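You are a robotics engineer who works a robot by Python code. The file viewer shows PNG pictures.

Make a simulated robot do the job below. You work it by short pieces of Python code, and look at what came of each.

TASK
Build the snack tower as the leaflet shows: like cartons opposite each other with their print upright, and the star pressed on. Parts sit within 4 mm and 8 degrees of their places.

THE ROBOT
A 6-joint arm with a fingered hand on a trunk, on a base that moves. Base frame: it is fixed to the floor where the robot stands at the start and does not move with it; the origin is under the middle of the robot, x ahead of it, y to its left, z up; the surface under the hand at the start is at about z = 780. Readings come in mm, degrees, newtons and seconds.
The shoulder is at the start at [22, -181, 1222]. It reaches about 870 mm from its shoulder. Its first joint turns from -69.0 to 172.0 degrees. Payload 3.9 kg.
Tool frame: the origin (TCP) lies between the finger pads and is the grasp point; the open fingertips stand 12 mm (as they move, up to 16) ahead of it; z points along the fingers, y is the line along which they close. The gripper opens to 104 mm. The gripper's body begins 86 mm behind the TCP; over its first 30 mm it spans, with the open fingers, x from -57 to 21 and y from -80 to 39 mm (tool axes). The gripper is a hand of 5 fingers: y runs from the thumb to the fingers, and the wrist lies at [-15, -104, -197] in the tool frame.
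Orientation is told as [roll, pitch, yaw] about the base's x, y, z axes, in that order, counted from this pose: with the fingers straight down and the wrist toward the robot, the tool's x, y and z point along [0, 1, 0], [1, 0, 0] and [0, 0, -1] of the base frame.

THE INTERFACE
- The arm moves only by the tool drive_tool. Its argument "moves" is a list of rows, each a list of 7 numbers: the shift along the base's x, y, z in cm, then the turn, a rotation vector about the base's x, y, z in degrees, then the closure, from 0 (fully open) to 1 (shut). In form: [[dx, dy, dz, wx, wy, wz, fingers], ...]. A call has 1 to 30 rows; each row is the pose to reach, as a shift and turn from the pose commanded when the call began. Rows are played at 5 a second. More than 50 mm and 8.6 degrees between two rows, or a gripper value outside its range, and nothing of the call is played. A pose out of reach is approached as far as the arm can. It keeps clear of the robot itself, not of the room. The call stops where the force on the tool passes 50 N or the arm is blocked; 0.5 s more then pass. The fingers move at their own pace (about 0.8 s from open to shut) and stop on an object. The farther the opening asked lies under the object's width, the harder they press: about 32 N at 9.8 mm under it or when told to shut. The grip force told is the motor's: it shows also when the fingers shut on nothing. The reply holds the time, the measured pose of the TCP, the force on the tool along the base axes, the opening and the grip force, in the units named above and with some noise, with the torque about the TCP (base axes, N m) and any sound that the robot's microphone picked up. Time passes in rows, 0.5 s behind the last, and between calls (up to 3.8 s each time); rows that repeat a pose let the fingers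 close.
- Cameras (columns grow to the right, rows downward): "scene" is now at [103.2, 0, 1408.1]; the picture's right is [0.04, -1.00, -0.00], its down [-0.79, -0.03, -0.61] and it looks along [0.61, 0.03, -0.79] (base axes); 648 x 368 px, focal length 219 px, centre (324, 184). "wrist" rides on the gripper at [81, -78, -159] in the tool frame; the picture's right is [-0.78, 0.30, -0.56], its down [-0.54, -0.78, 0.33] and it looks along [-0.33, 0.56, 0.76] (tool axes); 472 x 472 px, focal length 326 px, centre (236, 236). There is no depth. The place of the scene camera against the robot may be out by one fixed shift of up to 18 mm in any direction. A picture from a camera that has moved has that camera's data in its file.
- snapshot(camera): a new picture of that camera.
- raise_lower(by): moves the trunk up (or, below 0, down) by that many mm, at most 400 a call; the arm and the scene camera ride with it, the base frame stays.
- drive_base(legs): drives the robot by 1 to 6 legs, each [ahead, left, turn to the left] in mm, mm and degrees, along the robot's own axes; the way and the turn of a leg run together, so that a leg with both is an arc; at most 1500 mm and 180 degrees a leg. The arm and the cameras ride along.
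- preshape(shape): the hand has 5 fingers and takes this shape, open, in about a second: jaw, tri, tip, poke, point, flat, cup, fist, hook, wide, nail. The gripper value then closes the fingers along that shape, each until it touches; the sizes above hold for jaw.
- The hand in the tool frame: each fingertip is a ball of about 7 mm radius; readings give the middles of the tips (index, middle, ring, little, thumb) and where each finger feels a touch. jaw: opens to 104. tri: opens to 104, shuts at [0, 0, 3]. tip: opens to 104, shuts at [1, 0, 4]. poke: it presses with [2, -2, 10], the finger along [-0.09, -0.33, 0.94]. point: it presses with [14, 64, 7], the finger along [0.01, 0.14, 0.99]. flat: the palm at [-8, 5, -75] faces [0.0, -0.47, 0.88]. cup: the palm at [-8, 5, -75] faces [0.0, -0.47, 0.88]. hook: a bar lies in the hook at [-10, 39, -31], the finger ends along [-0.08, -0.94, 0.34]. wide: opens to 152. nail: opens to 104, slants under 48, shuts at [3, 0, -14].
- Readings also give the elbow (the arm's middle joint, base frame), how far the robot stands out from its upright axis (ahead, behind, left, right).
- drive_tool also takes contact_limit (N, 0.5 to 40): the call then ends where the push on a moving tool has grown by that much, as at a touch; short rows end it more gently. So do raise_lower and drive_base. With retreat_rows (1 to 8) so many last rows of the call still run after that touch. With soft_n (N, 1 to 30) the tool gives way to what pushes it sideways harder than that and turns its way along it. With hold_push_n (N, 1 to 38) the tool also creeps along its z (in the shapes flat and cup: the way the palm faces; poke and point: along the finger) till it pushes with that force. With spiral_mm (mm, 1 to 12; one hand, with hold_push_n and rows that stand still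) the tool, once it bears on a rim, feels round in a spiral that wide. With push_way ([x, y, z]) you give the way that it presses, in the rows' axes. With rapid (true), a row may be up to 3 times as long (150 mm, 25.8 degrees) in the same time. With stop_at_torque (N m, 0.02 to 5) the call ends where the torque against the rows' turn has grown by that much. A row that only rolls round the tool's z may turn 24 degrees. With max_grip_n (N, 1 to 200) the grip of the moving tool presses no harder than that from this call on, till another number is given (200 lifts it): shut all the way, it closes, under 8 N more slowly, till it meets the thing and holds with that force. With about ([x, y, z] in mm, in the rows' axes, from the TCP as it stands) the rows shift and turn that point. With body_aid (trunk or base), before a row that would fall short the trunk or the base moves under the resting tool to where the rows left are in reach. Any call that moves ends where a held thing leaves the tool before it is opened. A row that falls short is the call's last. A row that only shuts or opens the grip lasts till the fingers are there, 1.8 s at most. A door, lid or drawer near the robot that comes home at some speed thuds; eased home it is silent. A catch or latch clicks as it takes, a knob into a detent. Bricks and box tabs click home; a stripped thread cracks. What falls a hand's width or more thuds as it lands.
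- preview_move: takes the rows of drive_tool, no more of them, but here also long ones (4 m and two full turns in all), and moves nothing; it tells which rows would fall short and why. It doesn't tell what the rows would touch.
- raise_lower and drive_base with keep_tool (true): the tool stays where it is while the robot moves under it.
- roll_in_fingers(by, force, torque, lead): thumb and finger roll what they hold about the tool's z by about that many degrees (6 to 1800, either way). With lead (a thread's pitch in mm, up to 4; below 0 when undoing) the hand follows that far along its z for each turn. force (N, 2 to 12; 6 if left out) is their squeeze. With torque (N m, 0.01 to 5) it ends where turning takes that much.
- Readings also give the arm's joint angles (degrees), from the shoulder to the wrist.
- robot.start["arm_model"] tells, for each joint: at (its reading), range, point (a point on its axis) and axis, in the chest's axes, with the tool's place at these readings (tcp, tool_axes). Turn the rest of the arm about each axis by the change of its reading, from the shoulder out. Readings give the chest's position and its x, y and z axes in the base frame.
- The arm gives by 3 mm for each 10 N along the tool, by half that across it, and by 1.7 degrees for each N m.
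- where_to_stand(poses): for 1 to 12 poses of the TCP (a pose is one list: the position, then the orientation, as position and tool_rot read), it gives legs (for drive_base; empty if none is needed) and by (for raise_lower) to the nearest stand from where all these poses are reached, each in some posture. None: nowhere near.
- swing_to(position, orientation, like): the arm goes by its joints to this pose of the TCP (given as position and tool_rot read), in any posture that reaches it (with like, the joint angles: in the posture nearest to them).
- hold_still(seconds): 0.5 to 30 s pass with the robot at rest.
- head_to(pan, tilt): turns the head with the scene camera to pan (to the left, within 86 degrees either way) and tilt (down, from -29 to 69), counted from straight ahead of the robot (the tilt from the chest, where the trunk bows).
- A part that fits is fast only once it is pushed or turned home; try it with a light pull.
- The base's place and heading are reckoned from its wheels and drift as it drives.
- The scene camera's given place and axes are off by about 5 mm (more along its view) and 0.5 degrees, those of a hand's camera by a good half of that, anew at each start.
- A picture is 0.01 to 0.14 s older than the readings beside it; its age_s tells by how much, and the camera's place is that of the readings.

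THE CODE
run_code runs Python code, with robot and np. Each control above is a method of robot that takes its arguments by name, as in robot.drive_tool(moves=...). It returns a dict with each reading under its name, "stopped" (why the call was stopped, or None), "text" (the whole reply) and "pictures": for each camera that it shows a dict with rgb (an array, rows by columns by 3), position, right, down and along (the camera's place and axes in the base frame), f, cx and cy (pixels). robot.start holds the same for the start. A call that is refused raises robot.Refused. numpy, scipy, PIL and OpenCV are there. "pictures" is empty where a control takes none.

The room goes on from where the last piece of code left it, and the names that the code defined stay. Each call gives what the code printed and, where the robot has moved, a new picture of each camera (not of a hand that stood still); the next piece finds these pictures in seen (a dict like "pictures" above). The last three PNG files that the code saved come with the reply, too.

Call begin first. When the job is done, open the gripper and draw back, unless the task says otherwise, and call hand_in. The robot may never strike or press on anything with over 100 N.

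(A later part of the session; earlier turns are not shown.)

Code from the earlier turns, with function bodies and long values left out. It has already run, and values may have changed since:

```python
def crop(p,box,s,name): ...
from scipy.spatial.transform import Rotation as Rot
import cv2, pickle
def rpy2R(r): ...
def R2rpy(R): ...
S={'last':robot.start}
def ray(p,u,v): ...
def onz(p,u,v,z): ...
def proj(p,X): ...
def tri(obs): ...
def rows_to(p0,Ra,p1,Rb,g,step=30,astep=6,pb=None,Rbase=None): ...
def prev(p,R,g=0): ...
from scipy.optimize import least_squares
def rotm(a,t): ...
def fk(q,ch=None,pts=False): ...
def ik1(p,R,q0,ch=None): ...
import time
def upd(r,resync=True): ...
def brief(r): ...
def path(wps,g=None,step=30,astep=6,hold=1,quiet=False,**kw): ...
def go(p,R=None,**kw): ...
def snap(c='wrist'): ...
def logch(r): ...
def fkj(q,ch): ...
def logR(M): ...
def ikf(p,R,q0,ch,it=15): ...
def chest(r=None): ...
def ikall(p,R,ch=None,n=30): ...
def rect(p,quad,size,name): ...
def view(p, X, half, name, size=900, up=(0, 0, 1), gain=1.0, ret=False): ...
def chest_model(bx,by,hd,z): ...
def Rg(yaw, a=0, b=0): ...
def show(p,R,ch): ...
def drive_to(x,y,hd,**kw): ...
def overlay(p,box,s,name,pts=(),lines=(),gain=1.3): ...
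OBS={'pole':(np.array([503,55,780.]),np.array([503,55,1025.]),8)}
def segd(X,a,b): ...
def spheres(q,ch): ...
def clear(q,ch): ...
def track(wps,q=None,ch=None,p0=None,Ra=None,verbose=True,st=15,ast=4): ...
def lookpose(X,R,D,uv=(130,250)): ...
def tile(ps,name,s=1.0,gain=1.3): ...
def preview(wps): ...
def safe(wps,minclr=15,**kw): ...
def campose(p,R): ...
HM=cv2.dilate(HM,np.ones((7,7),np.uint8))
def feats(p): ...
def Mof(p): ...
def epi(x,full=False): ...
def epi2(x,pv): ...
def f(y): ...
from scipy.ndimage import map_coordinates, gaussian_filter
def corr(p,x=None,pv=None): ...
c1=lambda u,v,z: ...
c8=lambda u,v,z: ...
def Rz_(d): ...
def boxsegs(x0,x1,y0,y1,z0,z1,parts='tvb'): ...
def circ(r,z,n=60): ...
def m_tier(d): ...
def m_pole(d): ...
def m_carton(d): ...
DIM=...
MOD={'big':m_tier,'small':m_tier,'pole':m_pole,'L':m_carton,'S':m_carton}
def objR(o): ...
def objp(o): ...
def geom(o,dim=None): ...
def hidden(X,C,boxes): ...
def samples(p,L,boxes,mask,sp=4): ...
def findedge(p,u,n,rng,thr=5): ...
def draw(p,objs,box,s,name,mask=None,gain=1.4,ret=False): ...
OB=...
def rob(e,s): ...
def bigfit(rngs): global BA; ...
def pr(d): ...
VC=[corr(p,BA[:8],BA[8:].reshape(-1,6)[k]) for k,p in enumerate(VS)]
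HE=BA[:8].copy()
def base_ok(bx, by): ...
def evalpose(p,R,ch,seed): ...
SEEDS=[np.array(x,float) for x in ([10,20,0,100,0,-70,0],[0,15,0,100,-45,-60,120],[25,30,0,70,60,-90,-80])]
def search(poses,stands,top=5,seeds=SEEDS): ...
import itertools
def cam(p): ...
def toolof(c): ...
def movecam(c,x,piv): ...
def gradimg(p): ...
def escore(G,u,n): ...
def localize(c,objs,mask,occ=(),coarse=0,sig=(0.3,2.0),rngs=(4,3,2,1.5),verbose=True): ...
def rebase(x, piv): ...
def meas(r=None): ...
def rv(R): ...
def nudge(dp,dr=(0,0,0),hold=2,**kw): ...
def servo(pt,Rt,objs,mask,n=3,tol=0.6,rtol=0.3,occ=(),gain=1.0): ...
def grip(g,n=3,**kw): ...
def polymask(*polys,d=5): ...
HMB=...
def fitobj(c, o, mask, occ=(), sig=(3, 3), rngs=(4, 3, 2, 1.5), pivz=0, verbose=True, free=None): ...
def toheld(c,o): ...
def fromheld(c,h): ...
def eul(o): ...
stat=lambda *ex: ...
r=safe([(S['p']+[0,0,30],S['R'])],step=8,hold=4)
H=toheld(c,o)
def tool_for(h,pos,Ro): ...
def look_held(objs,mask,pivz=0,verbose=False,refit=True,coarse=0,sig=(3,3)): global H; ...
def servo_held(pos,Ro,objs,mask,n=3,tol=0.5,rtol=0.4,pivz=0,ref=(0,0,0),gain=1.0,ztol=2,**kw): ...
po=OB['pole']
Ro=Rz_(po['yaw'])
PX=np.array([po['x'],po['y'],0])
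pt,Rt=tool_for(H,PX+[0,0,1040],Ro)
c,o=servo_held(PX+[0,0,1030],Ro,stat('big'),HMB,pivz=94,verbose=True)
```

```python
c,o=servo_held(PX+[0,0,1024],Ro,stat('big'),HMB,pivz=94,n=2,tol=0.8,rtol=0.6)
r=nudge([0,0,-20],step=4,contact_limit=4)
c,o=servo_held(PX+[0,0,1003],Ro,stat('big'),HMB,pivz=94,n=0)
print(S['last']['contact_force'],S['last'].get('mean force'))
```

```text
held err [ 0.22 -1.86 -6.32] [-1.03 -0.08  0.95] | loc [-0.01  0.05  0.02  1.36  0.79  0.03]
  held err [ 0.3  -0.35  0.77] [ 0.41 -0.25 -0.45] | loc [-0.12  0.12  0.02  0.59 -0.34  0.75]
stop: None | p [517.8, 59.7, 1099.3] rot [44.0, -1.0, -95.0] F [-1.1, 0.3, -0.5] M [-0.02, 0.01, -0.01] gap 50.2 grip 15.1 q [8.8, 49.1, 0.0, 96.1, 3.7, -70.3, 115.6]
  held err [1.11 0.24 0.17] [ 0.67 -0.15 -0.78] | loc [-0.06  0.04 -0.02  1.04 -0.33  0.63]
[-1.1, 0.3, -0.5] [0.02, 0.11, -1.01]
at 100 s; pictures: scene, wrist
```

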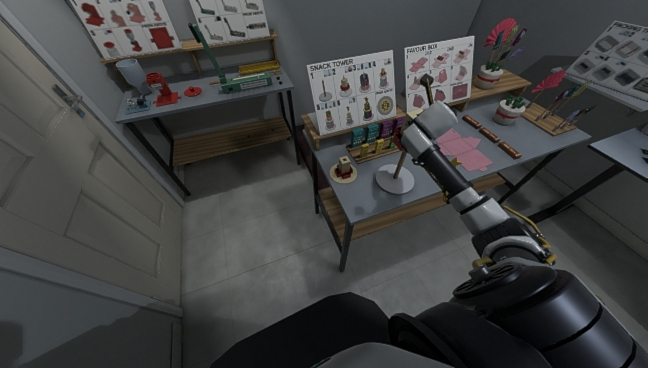

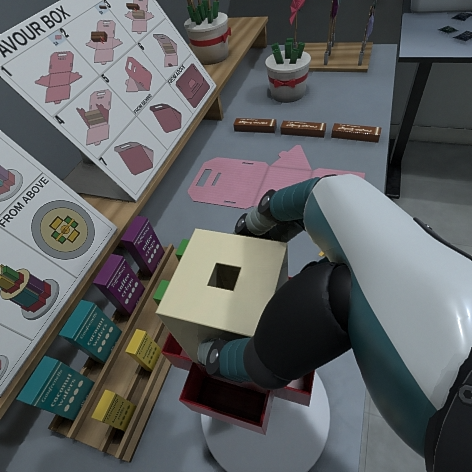

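```python
def step_to(pos,Ro,objs,mask,pivz,limit=4,gain=0.8,step=4,**kw):
    c,o,x=look_held(objs,mask,pivz,**kw)
    p,R=toolof(c);pt,Rt=tool_for(H,pos,Ro);d=pt-p;dr=rv(Rt@R.T)
    print('  at',objp(o),'err xy',(np.array(pos)-objp(o))[:2],'rot',dr,end=' ')
    d[:2]*=gain
    r=nudge(d,dr*gain*0.7,step=step,contact_limit=limit,quiet=True,hold=3);print('->',r['stopped'],'F',r.get('mean force',r['contact_force']),'M',r['moment'])
    return r
for z in (988,970,945,915):
    r=step_to(PX+[0,0,z],Ro,stat('big'),HMB,94)
    if r['stopped']:break
```

```text
at [ 521.06   59.29 1002.84] err xy [1.11 0.24] rot [ 0.67 -0.15 -0.78] -> None F [-0.02, -0.27, -0.53] M [-0.05, -0.01, -0.04]
  at [522.17  60.66 989.28] err xy [-0.   -1.14] rot [0.17 0.11 0.39] -> None F [0.32, 0.17, -0.91] M [0.01, -0.02, 0.01]
  at [521.57  59.58 968.5 ] err xy [ 0.6  -0.06] rot [-0.17  0.22  0.03] -> None F [-0.02, 0.22, -1.04] M [0.03, -0.03, -0.02]
  at [521.72  59.72 945.05] err xy [ 0.45 -0.2 ] rot [ 0.01 -0.37 -0.42] -> None F [0.15, 0.41, -0.72] M [0.01, -0.01, 0.01]
at 108 s; pictures: scene, wrist
```

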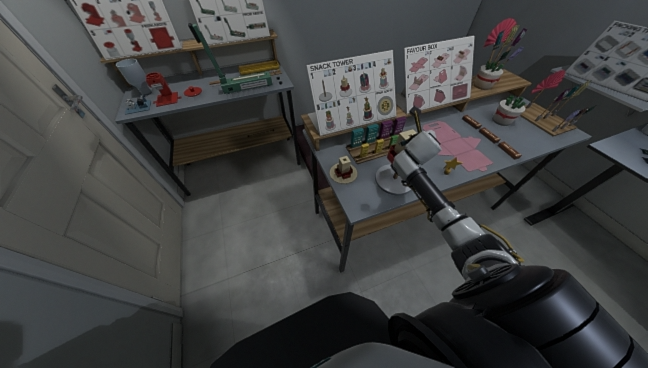

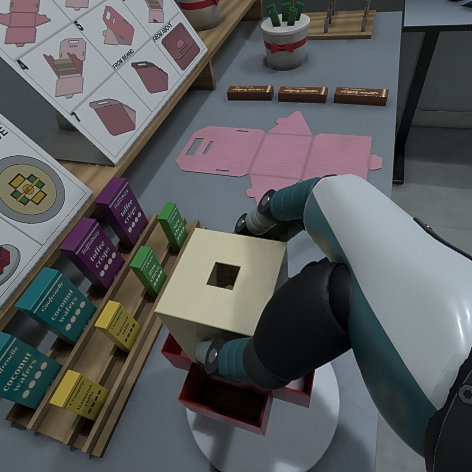

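```python
for z in (885,855,825,803):
    r=step_to(PX+[0,0,z],Ro,stat('big'),HMB,94)
    if r['stopped']:break
else:
    r=step_to(PX+[0,0,792],Ro,stat('big'),HMB,94,step=1.5,limit=3)
c,o,x=look_held(stat('big'),HMB,94);print(objp(o),eul(o),'disc top',OB['pole']['z']+DIM['pole']['t'])
r=robot.hold_still(seconds=0.6);print(r['mean force'],r['finger_gap'])
```

```text
at [522.6   59.49 915.66] err xy [-0.43  0.03] rot [ 0.07 -0.09  0.18] -> None F [0.44, 2.37, 0.33] M [0.09, -0.03, 0.0]
  at [521.61  59.51 886.63] err xy [0.56 0.01] rot [-0.27 -0.47  0.47] -> None F [-0.46, -1.77, 0.18] M [0.06, 0.0, -0.03]
  at [522.54  60.   854.3 ] err xy [-0.37 -0.48] rot [-0.06  0.12 -0.87] -> None F [0.38, 0.26, -0.76] M [0.05, -0.01, 0.01]
  at [521.56  59.41 823.87] err xy [0.61 0.11] rot [-0.06 -0.17  0.01] -> None F [-0.1, -0.36, -0.52] M [0.0, -0.01, 0.01]
  at [522.77  59.35 802.07] err xy [-0.6   0.17] rot [ 0.21 -0.11  0.03] !! t: 119.2
position: [517.1, 58.5, 891.3]
tool_rot: [44.8, -0.8, -95.6]
contact_force: [1.2, -0.8, 0.2]
moment: [0.03, -0.01, 0.0]
finger_gap: 50.7
grip_force: 14.9
shape: tri
fingertips: [[9.7, 32.5, 3.7], [-7.6, 31.8, 4.3], [-26.1, -5.9, -66.0], [-36.7, -5.9, -70.0], [2.1, -35.8, 2.5]]
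touch: [[8.5, 27.1, 3.3], [-8.2, 26.9, 4.3], -, -, [0.9, -31.3, 2.8]]
joint angles: [9.9, 30.6, 0.0, 62.1, -21.5, -38.2, 126.1]
elbow: [108.5, 320.6, 1075.7]
joints allow a turn about the tool's z of: [100.0, -20.0]
trunk travel left (down, up): [-452.0, 5.0]
robot x, y, heading: [32.3, 668.9, -2.4]
stands out: [529.0, 300.0, 288.0, 657.0]
chest position: [4.0, 668.0, 1347.8]
chest axes: [[0.9991, -0.0422, -0.0007], [0.0422, 0.9991, 0.0037], [0.0005, -0.0037, 1.0]]
head pan, tilt: [-25.0, 52.0]
stopped in row 8: the force on the tool changed by as much as was asked; the commanded pose now lies on the row's line, as far along as the tool got
-> stopped in row 8: the force on the tool changed by as much as was asked; the commanded pose now lies on the row's line, as far along as the tool got F [1.2, -0.8, 0.2] M [0.03, -0.01, 0.0]
[521.66  59.69 796.7 ] [ 0.28  0.07 -5.84] disc top 795.8715898197526
[0.59, -0.54, 0.75] 50.7
at 120 s; pictures: scene, wrist
```

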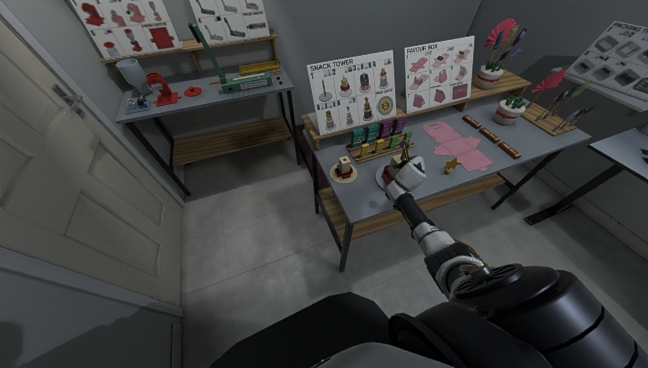

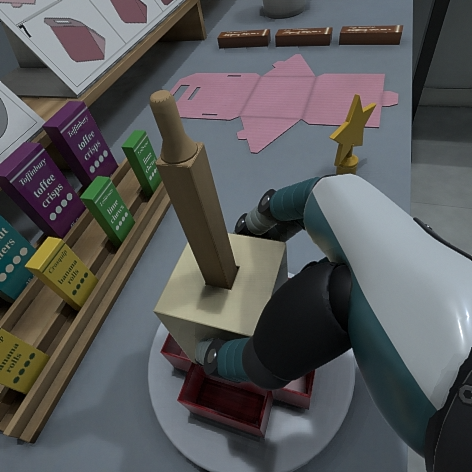

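```python
r=grip(0.3,3);r=grip(0.0,3);print(r['finger_gap'])
out=Rz_(po['yaw'])@[-1,0,0]
T1=snap()
safe([(S['p']+30*out+[0,0,30],S['R']),(S['p']+70*out+[0,0,90],S['R'])],step=15)
T2=snap()
OB['big'].update(x=po['x'],y=po['y'],z=po['z']+DIM['pole']['t']+0.3,yaw=-5.8)
for T in (T1,T2):
    c,x,piv=localize(cam(T),[OB[n] for n in OB if n not in('big','pole')],HM,occ=[OB['big'],OB['pole']])
    for n,m in (('big','pole'),('pole','big')):
        o=fitobj(c,OB[n],HM,occ=[OB[m]],sig=(.05,.05,3,2,2,2),verbose=False);print(n,objp(o),eul(o))
print(pr(po))
```

```text
98.6
stop: None | p [447.3, 64.3, 983.3] rot [45.0, -0.8, -95.6] F [-0.1, 0.4, -0.3] M [0.02, 0.01, 0.03] gap 98.6 grip 0.0 q [-13.6, 50.1, 0.0, 95.1, -6.6, -54.9, 136.2]
  loc rot [-0.02  0.07 -0.02] shift [-0.09  0.69  1.36] n 394 med 0.14 in 0.95
big [521.59  59.54 797.3 ] [ 0.06 -0.01 -5.59]
pole [522.    59.68 781.2 ] [-0.03  0.02 -4.73]
  loc rot [-0.12 -0.09 -0.08] shift [ 1.23 -0.26  1.2 ] n 322 med 0.13 in 0.97
big [521.73  59.55 796.94] [ 0.02  0.   -6.03]
pole [522.38  59.55 780.48] [-0.02 -0.   -4.92]
{'x': 522.17, 'y': 59.52, 'z': 781.48, 'yaw': -5.43}
at 129 s; pictures: scene, wrist
```

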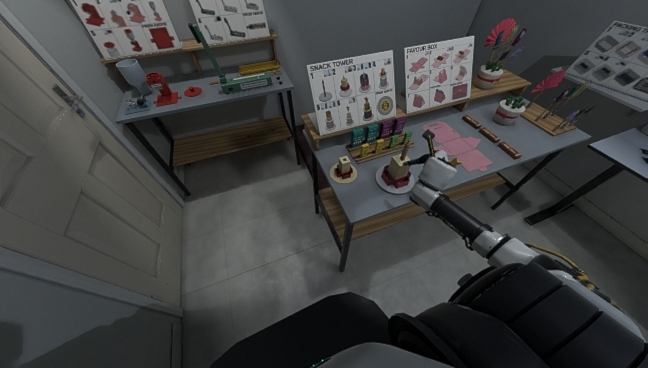

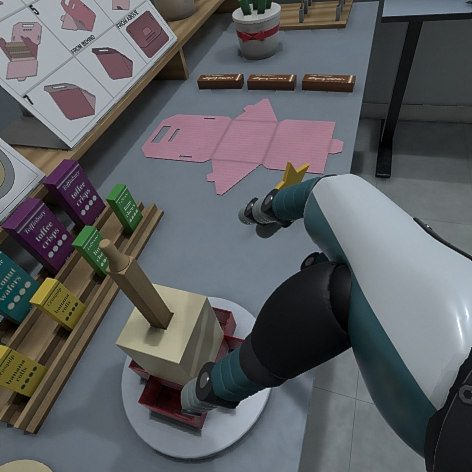

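```python
OB['big'].update(x=521.7,y=59.55,z=797.0,yaw=-5.8);OB['pole'].update(x=522.2,y=59.6,z=781.2,yaw=-5.0)
PHI={'front':180,'right':-90,'back':0,'left':90}
def Rgrasp(phi,sg,a): return Rg(phi+90*sg,sg*a)
def pocket(tier,side):
    o=OB[tier];phi=o['yaw']+PHI[side];d=DIM[tier];rad=(d['w']/2+d['pd']-1.4)/2
    return objp(o)+Rz_(phi)@[rad,0,0],phi
ST=[s for s in itertools.product(range(-100,701,80),range(100,901,80),range(-90,46,15),[1350]) if base_ok(s[0],s[1]) and 350<np.hypot(s[0]-600,s[1]-50)<900]
print(len(ST));t0=time.time()
for sg,a in [(1,0),(1,25),(-1,30)]:
    print('=====',sg,a)
    for nm in ('L0','L3'):
        o=OB[nm];R=Rgrasp(o['yaw']+180,sg,a);print('pick',nm);search([(objp(o)-[0,0,14],R),(objp(o)+[0,0,90],R)],ST,top=2)
    for side in PHI:
        P,phi=pocket('big',side);R=Rgrasp(phi,sg,a);print(side);search([(P+[0,0,98],R),(P+[0,0,190],R)],ST,top=2)
print(time.time()-t0)
```

```text
480
===== 1 0
pick L0
4.1 (700, 740, -30, 1350) [[-3, 34, 92, 0, -74, 71], [-5, 48, 108, 12, -89, 76]]
4.1 (700, 660, -30, 1350) [[-11, 27, 105, -8, -81, 74], [-11, 41, 121, 4, -97, 78]]
pick L3
1.7 (60, 100, 45, 1350) [[31, 37, 37, -2, -91, 114], [26, 45, 60, 6, -110, 112]]
1.5 (60, 180, 45, 1350) [[28, 44, 32, 3, -84, 110], [17, 54, 60, 18, -104, 112]]
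front
4.0 (460, 820, -45, 1350) [[31, 24, 53, -5, -59, 44], [32, 28, 69, 0, -75, 41]]
3.9 (380, 740, -30, 1350) [[6, 33, 83, 0, -74, 67], [7, 42, 96, 8, -88, 67]]
right
3.6 (-20, 500, 0, 1350) [[23, 32, 68, 33, -57, -7], [24, 37, 81, 35, -69, 0]]
3.6 (140, 580, -15, 1350) [[16, 34, 78, 44, -61, -18], [17, 42, 90, 47, -70, -9]]
back
3.0 (60, 100, 15, 1350) [[19, 8, 91, 42, -94, -62], [23, 10, 103, 46, -105, -51]]
3.0 (60, 180, 15, 1350) [[15, 21, 92, 55, -91, -63], [18, 26, 104, 62, -100, -50]]
left
3.2 (700, 820, -30, 1350) [[12, 51, 49, 21, -98, 126], [-1, 66, 70, 42, -108, 135]]
1.5 (60, 180, 45, 1350) [[-1, 46, 98, 79, -113, -115], [-2, 63, 109, 100, -108, -105]]
===== 1 25
pick L0
41.6 (540, 740, -30, 1350) [[11, 21, 79, -6, -54, 78], [12, 26, 95, 1, -72, 76]]
41.4 (460, 740, -15, 1350) [[5, 31, 77, -4, -56, 94], [4, 41, 95, 6, -72, 95]]
pick L3
21.6 (620, 660, -30, 1350) [[25, 37, 47, 21, -37, 56], [19, 45, 69, 25, -53, 64]]
20.6 (60, 100, 30, 1350) [[29, 20, 49, -27, -77, 129], [29, 24, 68, -22, -94, 120]]
front
43.7 (300, 740, -30, 1350) [[5, 31, 82, 4, -53, 80], [5, 40, 97, 11, -67, 82]]
43.5 (540, 740, -60, 1350) [[15, 24, 79, 21, -51, 41], [16, 29, 93, 24, -65, 46]]
right
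42.1 (-20, 340, 0, 1350) [[16, 25, 82, 46, -60, 6], [17, 31, 95, 47, -70, 17]]
39.6 (-100, 180, 15, 1350) [[15, 19, 84, 28, -56, 25], [17, 24, 97, 29, -69, 32]]
back
21.4 (60, 180, 30, 1350) [[13, 41, 77, 84, -94, -51], [11, 52, 91, 95, -94, -39]]
20.3 (-20, 100, 45, 1350) [[16, 48, 63, 89, -87, -53], [10, 60, 79, 101, -85, -41]]
left
12.8 (700, 820, -45, 1350) [[19, 31, 58, -13, -88, 137], [18, 38, 75, -8, -102, 133]]
12.2 (620, 740, -60, 1350) [[27, 4, 60, -40, -91, 133], [29, 5, 74, -40, -103, 122]]
===== -1 30
pick L0
29.9 (60, 100, 45, 1350) [[11, 39, 75, 54, -45, -67], [8, 50, 91, 55, -53, -51]]
25.3 (60, 100, 30, 1350) [[32, 19, 59, 43, -54, -83], [32, 22, 77, 40, -68, -71]]
pick L3
21.2 (60, 100, 30, 1350) [[17, 46, 60, 81, -54, -100], [10, 59, 79, 85, -55, -83]]
2.9 (60, 100, 15, 1350) [[45, 26, 35, 62, -63, -115], [38, 30, 63, 59, -74, -94]]
front
26.2 (-100, 260, 15, 1350) [[9, 30, 92, 58, -63, -83], [10, 37, 104, 60, -69, -70]]
26.2 (-100, 180, 15, 1350) [[12, 17, 94, 43, -67, -80], [15, 20, 106, 44, -78, -70]]
right
11.6 (-20, 100, 45, 1350) [[1, 55, 77, 100, -98, -150], [-7, 73, 89, 119, -90, -144]]
8.8 (60, 180, 30, 1350) [[2, 48, 88, 93, -106, -149], [-1, 64, 99, 110, -101, -140]]
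back
25.4 (620, 820, -30, 1350) [[17, 39, 53, -9, -72, 46], [13, 48, 71, 0, -86, 43]]
25.3 (700, 740, -60, 1350) [[29, 12, 56, -33, -67, 30], [31, 14, 71, -29, -81, 20]]
left
26.0 (380, 740, -45, 1350) [[14, 17, 86, 23, -55, -52], [17, 21, 99, 24, -69, -46]]
25.9 (460, 740, -45, 1350) [[3, 30, 94, 33, -51, -48], [4, 38, 107, 36, -61, -38]]
233.0168478488922
at 129 s; pictures: none, as the robot has not moved
```

```python
def pickposes(nm,a=20,lift=120):
    o=OB[nm];R=Rgrasp(o['yaw']+180,1,a);return [(objp(o)-[0,0,12],R),(objp(o)+[0,0,lift],R)]
def placeposes(tier,side,a=20):
    P,phi=pocket(tier,side);R=Rgrasp(phi,1,a);h=98 if tier=='big' else 72;return [(P+[0,0,h+90],R),(P+[0,0,h],R)]
t0=time.time()
LS=list(itertools.product([380,460,540,620,700],[670,720,770],[-60,-45,-30,-15],[1350]))
FS=list(itertools.product([-20,20,60],[60,120,180,240],[15,25,35,45],[1350]))
for nm,side,L in [('L0','front',LS),('L2','left',LS),('L3','right',FS),('L1','back',FS)]:
    print(nm,side);search(pickposes(nm)+placeposes('big',side),L,top=3,seeds=SEEDS[:1])
print(time.time()-t0)
```

```text
L0 front
17.1 (540, 770, -45, 1350) [[33, 4, 54, -16, -50, 62], [35, 5, 75, -12, -73, 55], [-7, 58, 96, 32, -52, 72], [-1, 44, 82, 25, -46, 61]]
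16.6 (700, 770, -60, 1350) [[26, 4, 67, -3, -52, 42], [31, 5, 85, -2, -75, 40], [10, 51, 83, 46, -54, 38], [13, 41, 68, 43, -46, 27]]
12.4 (700, 720, -60, 1350) [[18, 1, 80, -7, -57, 43], [24, 2, 97, -5, -80, 40], [-8, 61, 96, 45, -46, 55], [-2, 46, 83, 40, -43, 41]]
L2 left
1.8 (700, 670, -60, 1350) [[38, 8, 47, 1, -44, 39], [39, 9, 70, 3, -68, 39], [14, 14, 96, -30, -113, 117], [11, 12, 84, -30, -100, 126]]
L3 right
10.1 (60, 120, 25, 1350) [[38, 17, 37, -29, -75, 124], [38, 20, 62, -25, -96, 111], [-19, 28, 134, 11, -73, 57], [-20, 18, 120, 6, -59, 49]]
8.3 (60, 60, 25, 1350) [[41, 11, 33, -34, -76, 128], [41, 14, 59, -31, -97, 113], [-8, 3, 131, -2, -82, 39], [-13, 2, 118, -3, -63, 39]]
7.8 (60, 60, 35, 1350) [[29, 22, 50, -22, -84, 128], [30, 27, 71, -19, -104, 117], [-22, 25, 136, 2, -76, 65], [-24, 16, 122, -4, -60, 60]]
L1 back
2.0 (60, 120, 35, 1350) [[43, 13, 30, -32, -81, 135], [42, 15, 57, -31, -102, 120], [4, 55, 101, 94, -81, -33], [5, 43, 89, 83, -83, -44]]
0.5 (60, 240, 35, 1350) [[31, 24, 44, -21, -81, 127], [31, 30, 67, -17, -102, 117], [-20, 84, 92, 129, -63, -59], [-6, 60, 82, 103, -76, -59]]
2.211683511734009
at 129 s; pictures: none, as the robot has not moved
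```

```python
def basepose(): return S['last']['robot x, y, heading']
def rel(p,R):
    bx,by,h=basepose();return np.array([bx,by,0])+Rz_(h)@np.array(p,float),Rz_(h)@R
def check_drive(stands):
    q=np.array(S['last']['joint angles']);cur=np.array(basepose(),float);z=S['last']['chest position'][2];cl=(999,'');ok=True;T=[]
    for st in stands:
        for t in np.linspace(0,1,20):
            s=cur+(np.array(st)-cur)*t;ch=chest_model(*s,z);cl=min(cl,clear(q,ch));ok&=base_ok(s[0],s[1]);T.append(fkj(q,ch)[0])
        cur=np.array(st,float)
    T=np.array(T);print('drive clr',cl,'base ok',ok,'tcp x max',T[:,0].max().round(),'min dist pole',np.linalg.norm(T[:,:2]-OBS['pole'][0][:2],axis=1).min().round(),'z',T[0,2].round())
    return ok and cl[0]>20 and T[:,0].max()<800
def drive(stands):
    assert check_drive(stands)
    legs=[];cur=np.array(basepose(),float)
    for st in stands:
        d=Rz_(-cur[2])@[st[0]-cur[0],st[1]-cur[1],0];dh=st[2]-cur[2]
        if np.hypot(d[0],d[1])>8: legs.append([float(d[0]),float(d[1]),0]);assert abs(dh)<3
        elif abs(dh)>0.5: legs.append([0,0,float(dh)]);cur[2]=st[2]
        cur[:2]=st[:2]
    r=upd(robot.drive_base(legs=legs));brief(r);print('base',basepose());assert not r['stopped'];return r
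safe([(S['p']+[0,60,110],Rg(-80,35)),rel([500,-250,1090],Rg(-50,20))])
r=robot.preshape(shape='tip');S['last']=r;print(r['fingertips'],r['finger_gap'])
r=grip(0.46,3);print(r['fingertips'],r['finger_gap'])
bx,by,_=basepose()
drive([(bx,by,-45),(540,770,-45)])
robot.head_to(pan=-20,tilt=50);
```

```text
trk [ 447.  125. 1091.] [-25.  85. 119.  28. -60. 137.] err 51.6 margin 25.2 sv 2.2 clr 124 pole
  trk [ 521.  398. 1090.] [-46. 147. 126.  27. -41. 172.] err 156.5 margin 0.0 sv 0.7 clr 124 pole
would fall short: row 1, 2 (row 1: the arm can't take that pose from this posture; short by 63.0 mm and 9.0 degrees; another posture of the arm reaches the last pose; with body_aid the robot looks for a place from which the rows are in reach)
fingertips at the last pose, as now bent (base frame): [[565.0, 357.0, 1091.0], [552.0, 349.0, 1084.0], [483.0, 378.0, 1134.0], [472.0, 371.0, 1136.0], [486.0, 446.0, 1088.0]]
Traceback (most recent call last):
  File "code49", line 22, in <module>
    safe([(S['p']+[0,60,110],Rg(-80,35)),rel([500,-250,1090],Rg(-50,20))])
    ~~~~^^^^^^^^^^^^^^^^^^^^^^^^^^^^^^^^^^^^^^^^^^^^^^^^^^^^^^^^^^^^^^^^^^
  File "code24", line 11, in safe
    track(wps); print(t); raise RuntimeError('path not ok')
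                          ^^^^^^^^^^^^^^^^^^^^^^^^^^^^^^^^^
RuntimeError: path not ok
at 129 s; pictures: scene, wrist
```

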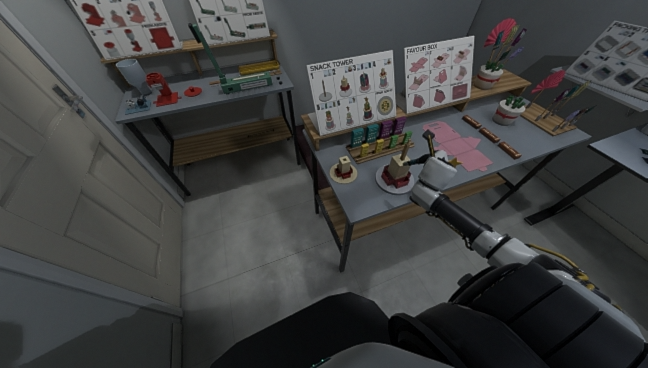

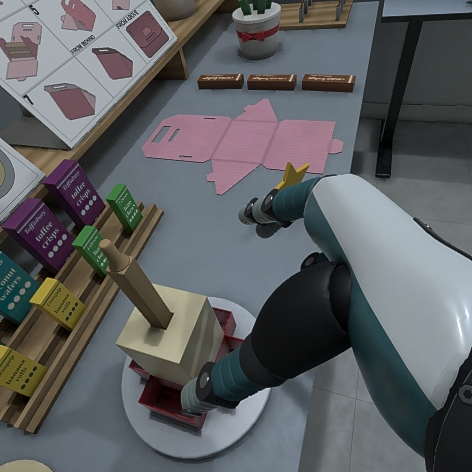

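```python
safe([(S['p']+[10,190,10],S['R']),rel([500,-260,1090],Rg(-45,20))])
r=robot.preshape(shape='tip');S['last']=r;print(r['fingertips'],r['finger_gap'])
r=grip(0.46,3);print(r['fingertips'],r['finger_gap'])
bx,by,_=basepose()
drive([(bx,by,-45),(540,770,-45)])
robot.head_to(pan=-20,tilt=50);
```

```text
stop: None | p [522.1, 386.5, 1089.7] rot [20.3, 0.0, -47.3] F [0.1, 0.7, 0.4] M [0.03, -0.01, 0.02] gap 98.1 grip 0.0 q [21.3, 1.4, 0.0, 118.1, -12.2, -99.6, 45.2]
[[1.0, 58.3, 2.1], [-8.2, -3.2, -46.2], [-24.7, -6.6, -55.5], [-36.8, -9.6, -61.7], [0.4, -59.1, 1.8]] 92.2
[[-0.2, 35.6, 4.0], [-9.0, -3.3, -47.1], [-24.7, -6.6, -55.5], [-35.8, -9.4, -62.5], [0.6, -35.5, 3.0]] 57.5
drive clr (np.float64(189.4506725024638), 'pole') base ok True tcp x max 712.0 min dist pole 133.0 z 1092.0
stop: None | p [720.6, 226.6, 1091.0] rot [20.2, -0.1, -89.8] F [0.7, 0.2, 0.9] M [0.03, 0.0, 0.02] gap 57.7 grip 0.1 q [21.3, 1.3, 0.0, 118.1, -12.3, -99.5, 45.3]
base [554.1, 768.0, -45.0]
at 143 s; pictures: scene, wrist
```

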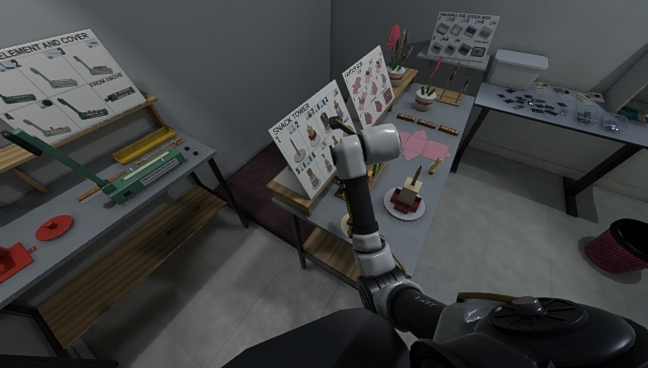

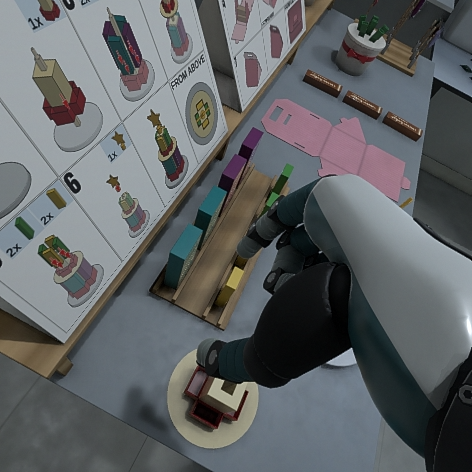

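```python
def tipmask(tips=None):
    tips=S['last']['fingertips'] if tips is None else tips
    u=proj(campose(np.zeros(3),np.eye(3)),np.array(tips))
    M=polymask([(262,215),(280,196),(315,175),(360,172),(420,215),(472,245),(472,472),(425,472),(380,415),(348,352),(300,375),(270,390),(245,378),(243,345),(256,310),(268,296),(260,280),(272,262),(276,245),(262,240)],d=5)
    f=lambda a:(int(a[0]),int(a[1]))
    k=(u[0]*0.55+np.array([285,195])*0.45+[-4,-3])
    cv2.line(M,f(u[0]),f(k),1,28);cv2.line(M,f(k),(290,205),1,32)
    k=u[4]+[22,8];cv2.line(M,f(u[4]),f(k),1,38);cv2.line(M,f(k),(285,345),1,52)
    return M
TM=tipmask()
c,x,piv=localize(cam(seen['wrist']),list(OB.values()),TM,coarse=24);rebase(x,piv)
c,x,piv=localize(cam(seen['wrist']),list(OB.values()),TM)
c2=dict(c);im=c['rgb'].copy();im[TM>0,0]=120;c2['rgb']=im
draw(c2,OB.values(),(100,100,400,472),3,'a.png',TM);
print('shelf',tri([(VC[5],0,90),(VC[5],0,90)]) if 0 else '')
for z in (840,860,880): print(z,onz(c,46,378,z),onz(c,241,115,z))
print(tri([(VC[0],247/1.2,115/1.2),(VC[7],46/1.5,65/1.5),(VC[8],217,130)]), tri([(VC[0],277/1.2,127/1.2),(VC[7],82/1.5,87/1.5),(VC[8],227,141)]))
```

```text
loc rot [-0.16 -0.02  0.59] shift [ 3.32  6.08 -0.12] n 407 med 0.15 in 0.89
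  loc rot [-0.16 -0.02  0.  ] shift [-0.    0.   -0.13] n 407 med 0.15 in 0.89
shelf 
840 [852.71 291.32 840.  ] [ 795.33 -259.08  840.  ]
860 [847.44 292.06 860.  ] [ 792.74 -232.64  860.  ]
880 [842.17 292.8  880.  ] [ 790.15 -206.19  880.  ]
(array([848.15, 297.88, 864.28]), [array([ 0.5, -1.3]), array([-0.8,  2.6]), array([ 0.9, -0.5])]) (array([843.69, 262.14, 879.11]), [array([-0.3,  0.8]), array([-0.2, -0.5]), array([ 0.5, -0.1])])
at 143 s; pictures: a.png
```

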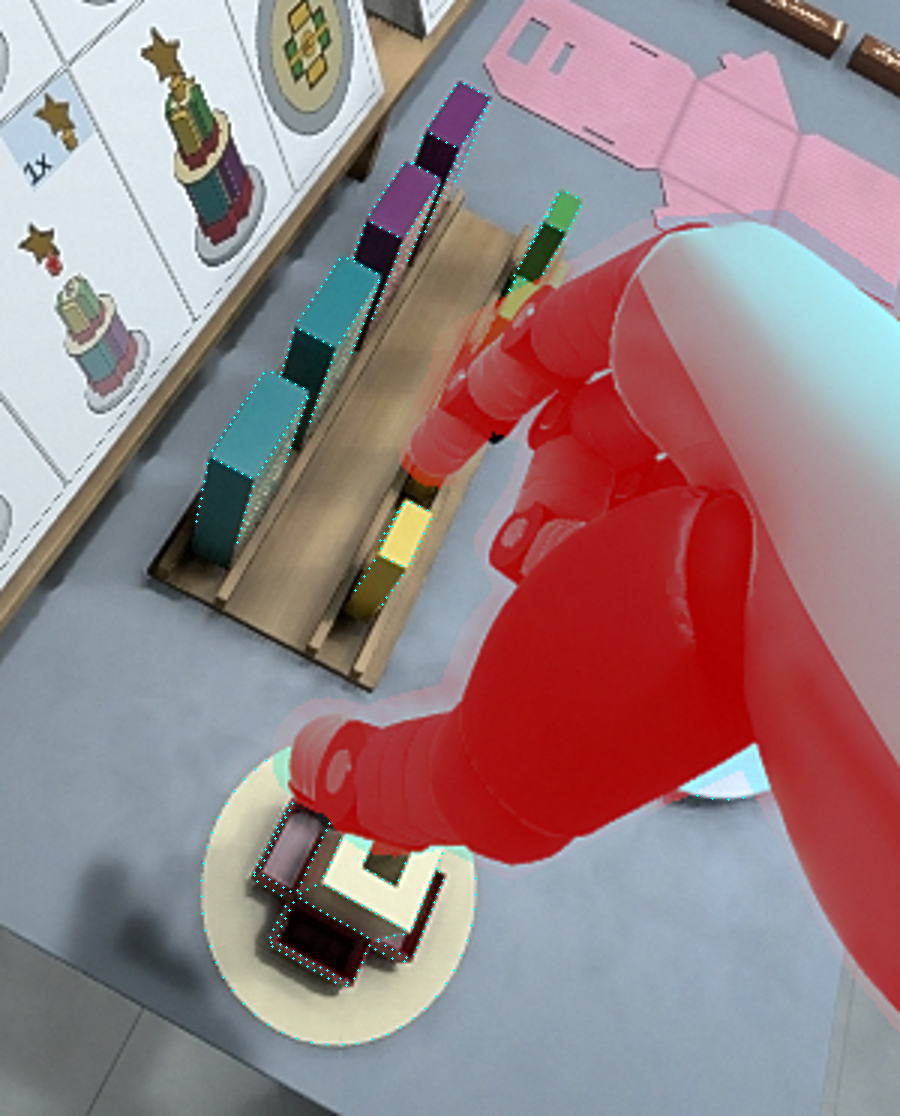

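```python
def tipmask(tips=None):
    tips=S['last']['fingertips'] if tips is None else tips
    u=proj(campose(np.zeros(3),np.eye(3)),np.array(tips))
    M=polymask([(262,215),(280,196),(315,175),(360,172),(420,215),(472,245),(472,472),(425,472),(380,415),(348,352),(300,375),(270,390),(245,380),(243,345),(256,310),(268,296),(260,280),(272,262),(276,245),(262,240)],d=5)
    f=lambda a:(int(a[0]),int(a[1]))
    k=(u[0]*0.55+np.array([285,195])*0.45+[-1,-1])
    cv2.line(M,f(u[0]+[1,0]),f(k),1,26);cv2.line(M,f(k),(290,205),1,32)
    k=u[4]+[22,14];cv2.line(M,f(u[4]+[0,4]),f(k),1,36);cv2.line(M,f(k),(285,350),1,48)
    return M
def grasp_pose(o,a=20,depth=12,outw=0):
    R=Rgrasp(o['yaw']+180,1,a);return objp(o)-[0,0,depth]+Rz_(o['yaw'])@[-outw,0,0]-R@[0.2,0,3.5],R
TM=tipmask()
Pg,R=grasp_pose(OB['L0'])
safe([(Pg+[-20,0,120],R),(Pg+[0,0,32],R)],step=20)
c=servo(Pg+[0,0,30],R,list(OB.values()),TM,n=2,tol=0.8,rtol=0.6)
o=fitobj(c,OB['L0'],TM,occ=stat('L0'),sig=(.3,.3,2,2,2,1));print(objp(o)-objp(OB['L0']),eul(o))
draw(c,OB.values(),(100,150,400,472),3,'a.png',TM);
```

```text
stop: None | p [773.3, 94.7, 919.1] rot [20.0, 0.3, -95.2] F [0.5, -0.1, 0.0] M [-0.01, -0.01, 0.04] gap 57.7 grip 0.0 q [30.2, 5.9, 0.0, 65.9, -12.7, -58.6, 58.7]
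  servo err [ 1.24 -1.14 -3.22] [-0.43  0.19 -0.17] | loc [-0.04 -0.01  0.13 -1.6   0.74  2.18]
  servo err [ 0.82 -0.48  0.81] [ 0.11 -0.05  0.35] | loc [ 0.   -0.1  -0.05 -0.28  1.62  2.51]
  servo err [-1.07  0.    0.47] [ 0.04  0.02 -0.19] | loc [ 0.15 -0.01  0.07 -1.76  0.6   0.43]
  obj rot [-0.   -0.01 -0.24] shift [-0.06 -0.24 -0.62] sd [0.28 0.17 0.22 0.14 0.33 0.7 ] n 94 med 0.13 in 0.73
[-0.06 -0.24 -0.62] [-0.   -0.01 -5.57]
at 148 s; pictures: scene, wrist, a.png
```

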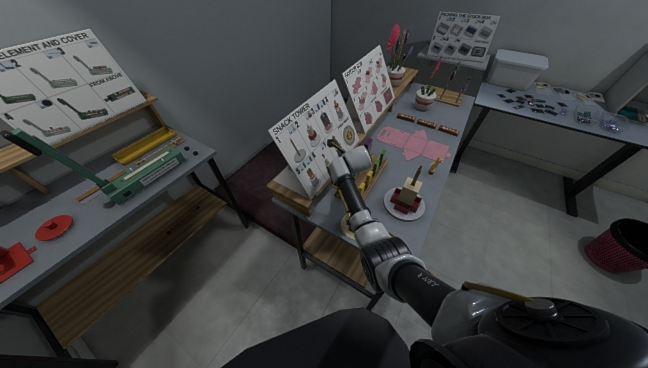

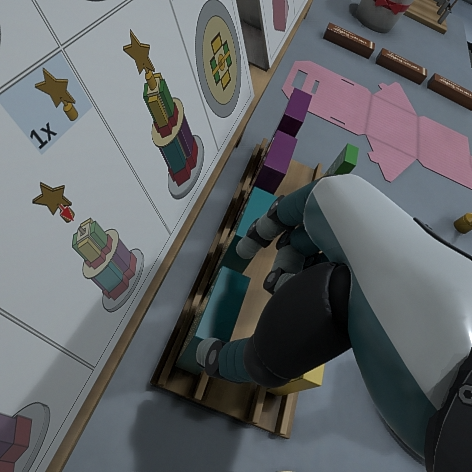

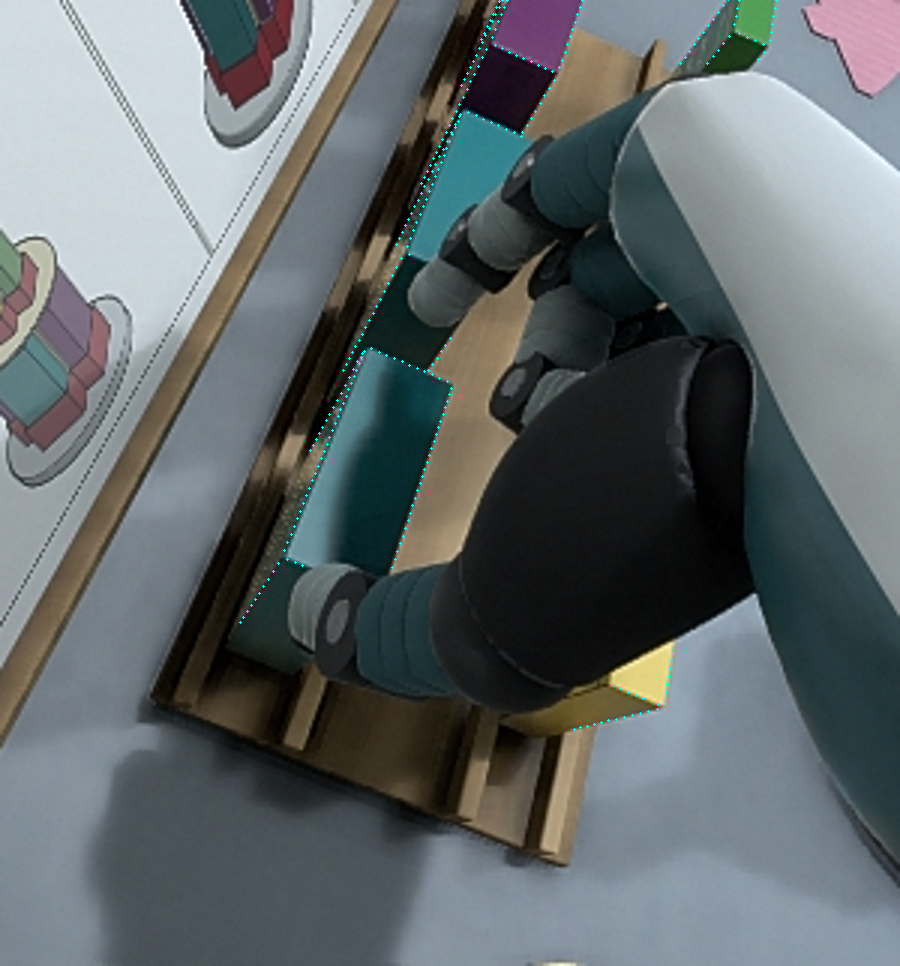

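```python
o=OB['L0'];corner=objp(o)+objR(o)@[DIM['L']['t']/2,DIM['L']['w']/2,0]
for h in (104,107,110,113): print(h,proj(c,corner-[0,0,h]))
r=nudge([0,0,-30],step=5,contact_limit=2.5)
c=servo(Pg,R,list(OB.values()),TM,n=0)
```

```text
104 [175.49 364.97]
107 [175.12 365.55]
110 [174.75 366.12]
113 [174.4  366.69]
stop: None | p [773.2, 92.5, 885.1] rot [20.0, -0.2, -95.1] F [0.2, 0.8, -0.1] M [0.01, -0.02, 0.03] gap 57.9 grip 0.1 q [30.5, 5.6, 0.0, 58.6, -14.8, -51.5, 60.9]
  servo err [0.84 1.17 0.4 ] [ 0.05 -0.   -0.18] | loc [ 0.08 -0.1   0.06 -1.49  1.06  1.92]
at 150 s; pictures: scene, wrist
```

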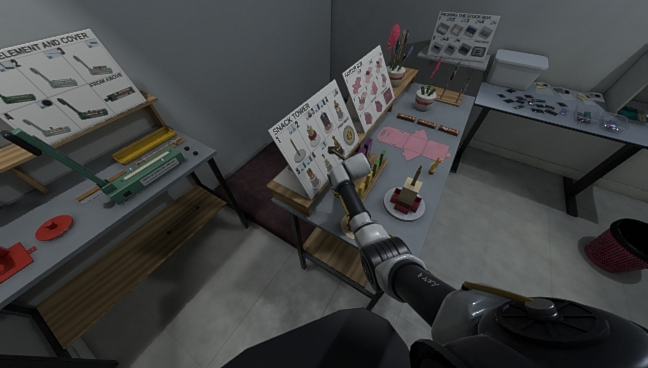

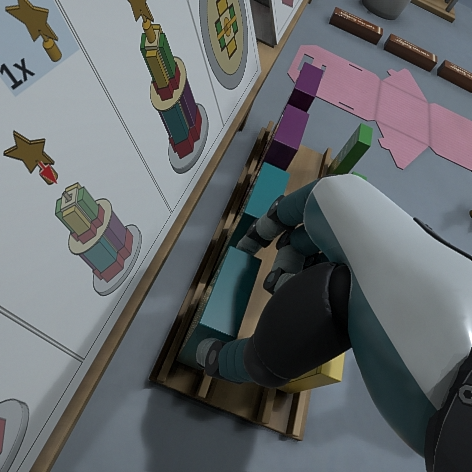

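```python
r=grip(1.0,4,max_grip_n=7);print(r['finger_gap'],r['grip_force'],r['fingertips'],r.get('touch'),r.get('mean force'))
TM=tipmask()
c,x,piv=localize(cam(snap()),stat('L0'),TM,occ=[OB['L0']])
DIM['L']['h']=110
o=fitobj(c,OB['L0'],TM,occ=stat('L0'),sig=(2,2),pivz=-12);H=toheld(c,o);print(objp(o),eul(o),H['t'])
r=nudge([0,0,35],step=6,hold=4);print(r.get('mean force'))
DIM['L']['vis']=1.0
c,o,x=look_held(stat('L0'),TM,pivz=-12,verbose=True);print(objp(o),eul(o),H['t'])
draw(c,[o],(150,210,300,410),5,'a.png',TM,gain=2);
```

```text
45.4 6.9 [[-0.3, 28.9, 4.1], [-8.5, -2.9, -58.1], [-25.3, -5.7, -65.1], [-37.7, -7.1, -70.2], [-0.2, -32.8, 1.7]] [[-0.3, 24.8, 3.9], None, None, None, [-0.2, -27.7, 2.2]] [0.09, 0.15, 0.0]
  loc rot [ 0.11  0.02 -0.05] shift [-1.15  0.82  1.87] n 308 med 0.22 in 0.79
  obj rot [ 0.53  0.18 -0.29] shift [-0.27 -1.97 -0.74] sd [0.92 0.24 0.18 0.17 0.52 0.83] n 111 med 0.09 in 0.8
[775.1   92.38 894.87] [ 0.51  0.23 -5.62] [ 4.49  0.66 -7.35]
stop: None | p [775.9, 93.7, 921.4] rot [20.0, -0.2, -95.1] F [0.0, -0.4, -0.5] M [-0.03, -0.01, -0.02] gap 46.0 grip 6.8 q [30.6, 5.7, 0.0, 65.5, -13.5, -58.3, 58.8]
[0.09, 0.32, -0.54]
  loc rot [ 0.04 -0.05  0.02] shift [-0.82  1.18  1.22] n 307 med 0.25 in 0.71
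  obj rot [ 0.17 -0.21  0.38] shift [-0.69 -1.25 -4.72] sd [0.14 0.1  0.18 0.12 0.26 0.82] n 153 med 0.15 in 0.85
[775.42  92.05 925.81] [ 0.74 -0.17 -5.13] [ 2.29  2.   -3.13]
at 154 s; pictures: scene, wrist, a.png
```

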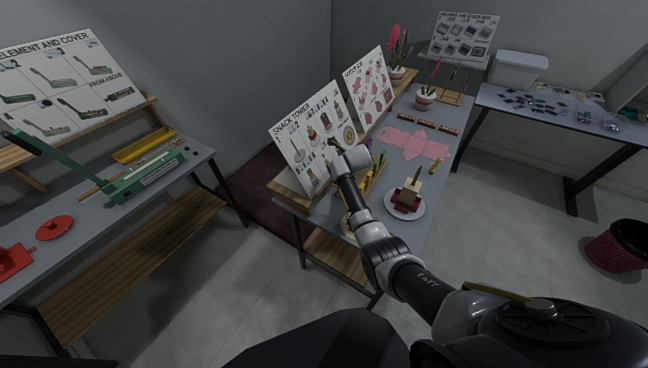

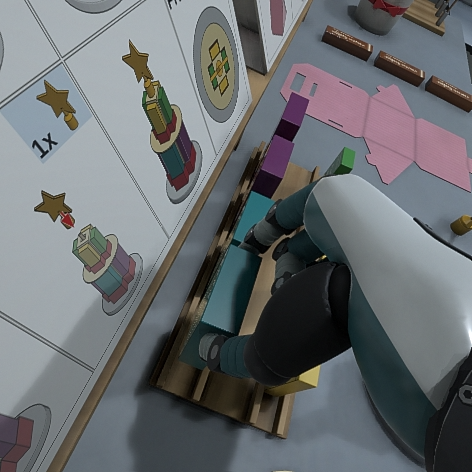

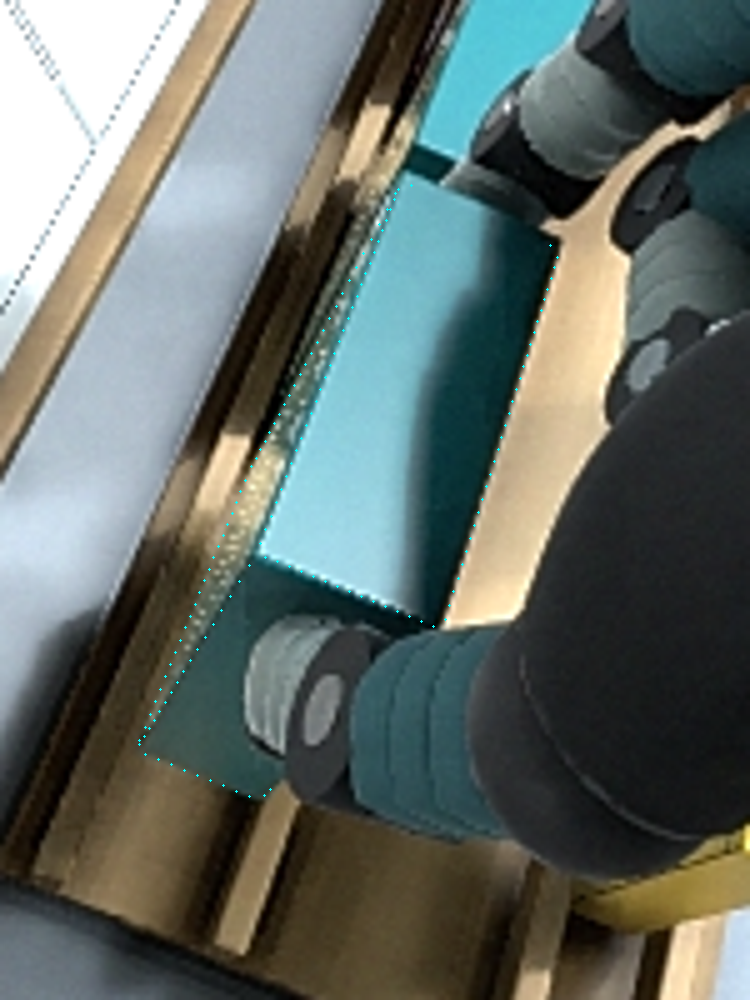

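```python
def heldmask(tips=None):
    tips=S['last']['fingertips'] if tips is None else tips
    u=proj(campose(np.zeros(3),np.eye(3)),np.array(tips))
    M=polymask([(280,196),(315,175),(360,172),(420,215),(472,245),(472,472),(425,472),(380,415),(348,352),(300,375),(270,390),(245,380),(243,345),(256,310),(272,290),(270,275),(280,245),(276,225)],d=5)
    f=lambda a:(int(a[0]),int(a[1]))
    k=u[4]+[22,16];cv2.line(M,f(u[4]+[1,5]),f(k),1,34);cv2.line(M,f(k),(285,350),1,48)
    return M
HMK=heldmask()
o2=fitobj(c,o,HMK,sig=(3,3),pivz=-12);h=toheld(c,o2);print(objp(o2),eul(o2),h['t'])
o3=fitobj(c,o2,HMK,sig=(3,3),pivz=-12,rngs=(2,1.5));h=toheld(c,o3);print(objp(o3),eul(o3),h['t'])
draw(c,[o3],(150,210,300,410),5,'a.png',HMK,gain=2);
R=Rg(-96.2,45)
print(HE)
```

```text
obj rot [-0.26  0.52 -0.08] shift [0.9  1.29 4.6 ] sd [0.13 0.09 0.15 0.1  0.21 0.5 ] n 164 med 0.1 in 0.81
[776.42  93.4  930.41] [ 0.44  0.32 -5.22] [ 4.7   0.57 -7.15]
  obj rot [-0.01  0.03  0.01] shift [0.05 0.09 0.25] sd [0.12 0.09 0.15 0.09 0.2  0.48] n 164 med 0.1 in 0.83
[776.49  93.49 930.67] [ 0.42  0.35 -5.21] [ 4.84  0.47 -7.37]
[-0.06 -0.04 -0.31 -1.42  1.47 -2.1   0.    0.  ]
at 154 s; pictures: a.png
```

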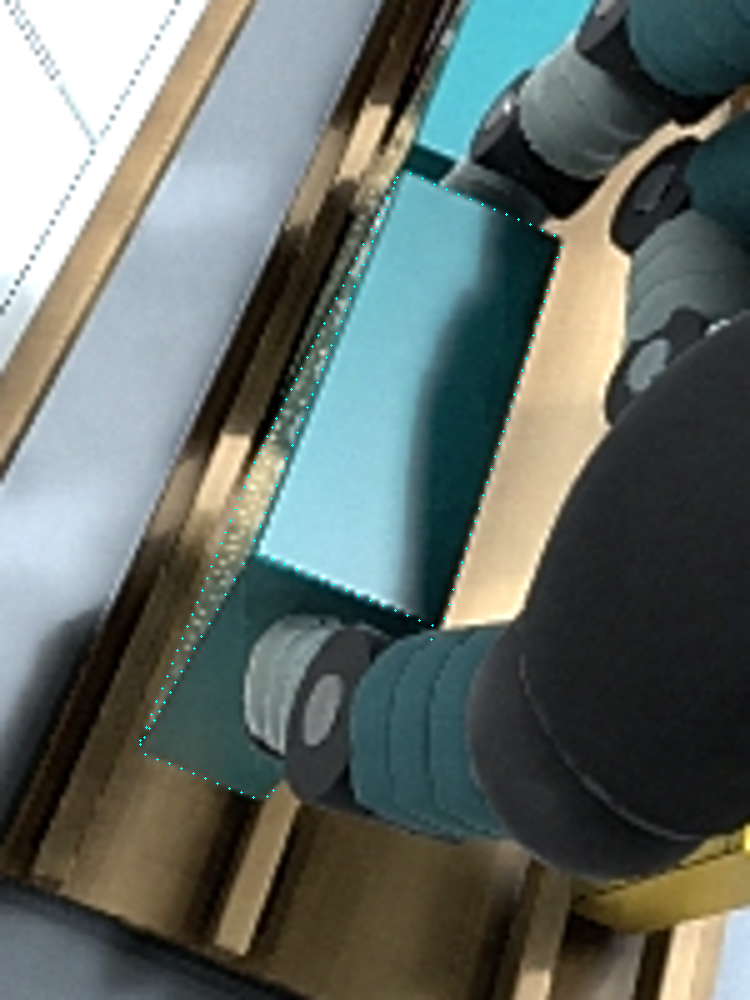

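```python
H=toheld(c,o3);L0=OB.pop('L0')
def pocket(tier,side,inw=0.0):
    o=OB[tier];phi=o['yaw']+PHI[side];d=DIM[tier];rad=(d['w']/2+d['pd']-1.5)/2-inw
    return objp(o)+Rz_(phi)@[rad,0,0],phi
def ctarget(tier,side,zb,inw=0.2):
    # carton top centre and attitude when its bottom is zb above the tier's bottom
    P,phi=pocket(tier,side,inw);h=DIM['L' if tier=='big' else 'S']['h'];return P+[0,0,zb+h],Rz_(phi+180)
pos,Ro=ctarget('big','front',35+30);pt,Rt=tool_for(H,pos,Ro)
safe([(np.r_[S['p'][:2]+[-10,0],1035],S['R']),([620,175,1040],Rt),([pt[0]-15,170,1010],Rt),(pt+[-15,0,15],Rt),(pt+[-6,0,0],Rt)],step=22)
c,o,x=look_held(stat(),HMK,pivz=-12,verbose=True);print(objp(o),eul(o),H['t'],pos)
draw(c,stat()+[o],(100,150,350,450),4,'a.png',HMK,gain=1.7);
```

```text
trk [ 766.   93. 1035.] [ 34.   8.  81.  -9. -77.  54.] err 0.0 margin 29.0 sv 94.7 clr 108 leaf
  trk [ 620.  175. 1040.] [  5.  29. 120.   7. -87.  68.] err 0.0 margin 24.5 sv 61.0 clr 108 leaf
  trk [ 459.  170. 1010.] [-22.  52. 124.  26. -71.  84.] err 135.0 margin 18.3 sv 7.2 clr 108 leaf
  trk [459.  61. 978.] [-50.  96.  92.   9. -19. 140.] err 135.0 margin 15.8 sv 5.1 clr 68 pole
  trk [468.  61. 963.] [-59. 104.  85. -12. -15. 170.] err 135.0 margin 2.4 sv 5.1 clr 66 pole
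would fall short: row 3, 4 (row 3: the arm can't take that pose from this posture; short by 92.0 mm and 0.0 degrees; another posture of the arm reaches the last pose; with body_aid the robot looks for a place from which the rows are in reach)
fingertips at the last pose, as now bent (base frame): [[465.0, 32.0, 959.0], [439.0, 66.0, 1014.0], [421.0, 71.0, 1015.0], [408.0, 74.0, 1015.0], [471.0, 93.0, 960.0]]
Traceback (most recent call last):
  File "code56", line 10, in <module>
    safe([(np.r_[S['p'][:2]+[-10,0],1035],S['R']),([620,175,1040],Rt),([pt[0]-15,170,1010],Rt),(pt+[-15,0,15],Rt),(pt+[-6,0,0],Rt)],step=22)
    ~~~~^^^^^^^^^^^^^^^^^^^^^^^^^^^^^^^^^^^^^^^^^^^^^^^^^^^^^^^^^^^^^^^^^^^^^^^^^^^^^^^^^^^^^^^^^^^^^^^^^^^^^^^^^^^^^^^^^^^^^^^^^^^^^^^^^^^^
  File "code24", line 11, in safe
    track(wps); print(t); raise RuntimeError('path not ok')
                          ^^^^^^^^^^^^^^^^^^^^^^^^^^^^^^^^^
RuntimeError: path not ok
at 154 s; pictures: scene, wrist
```

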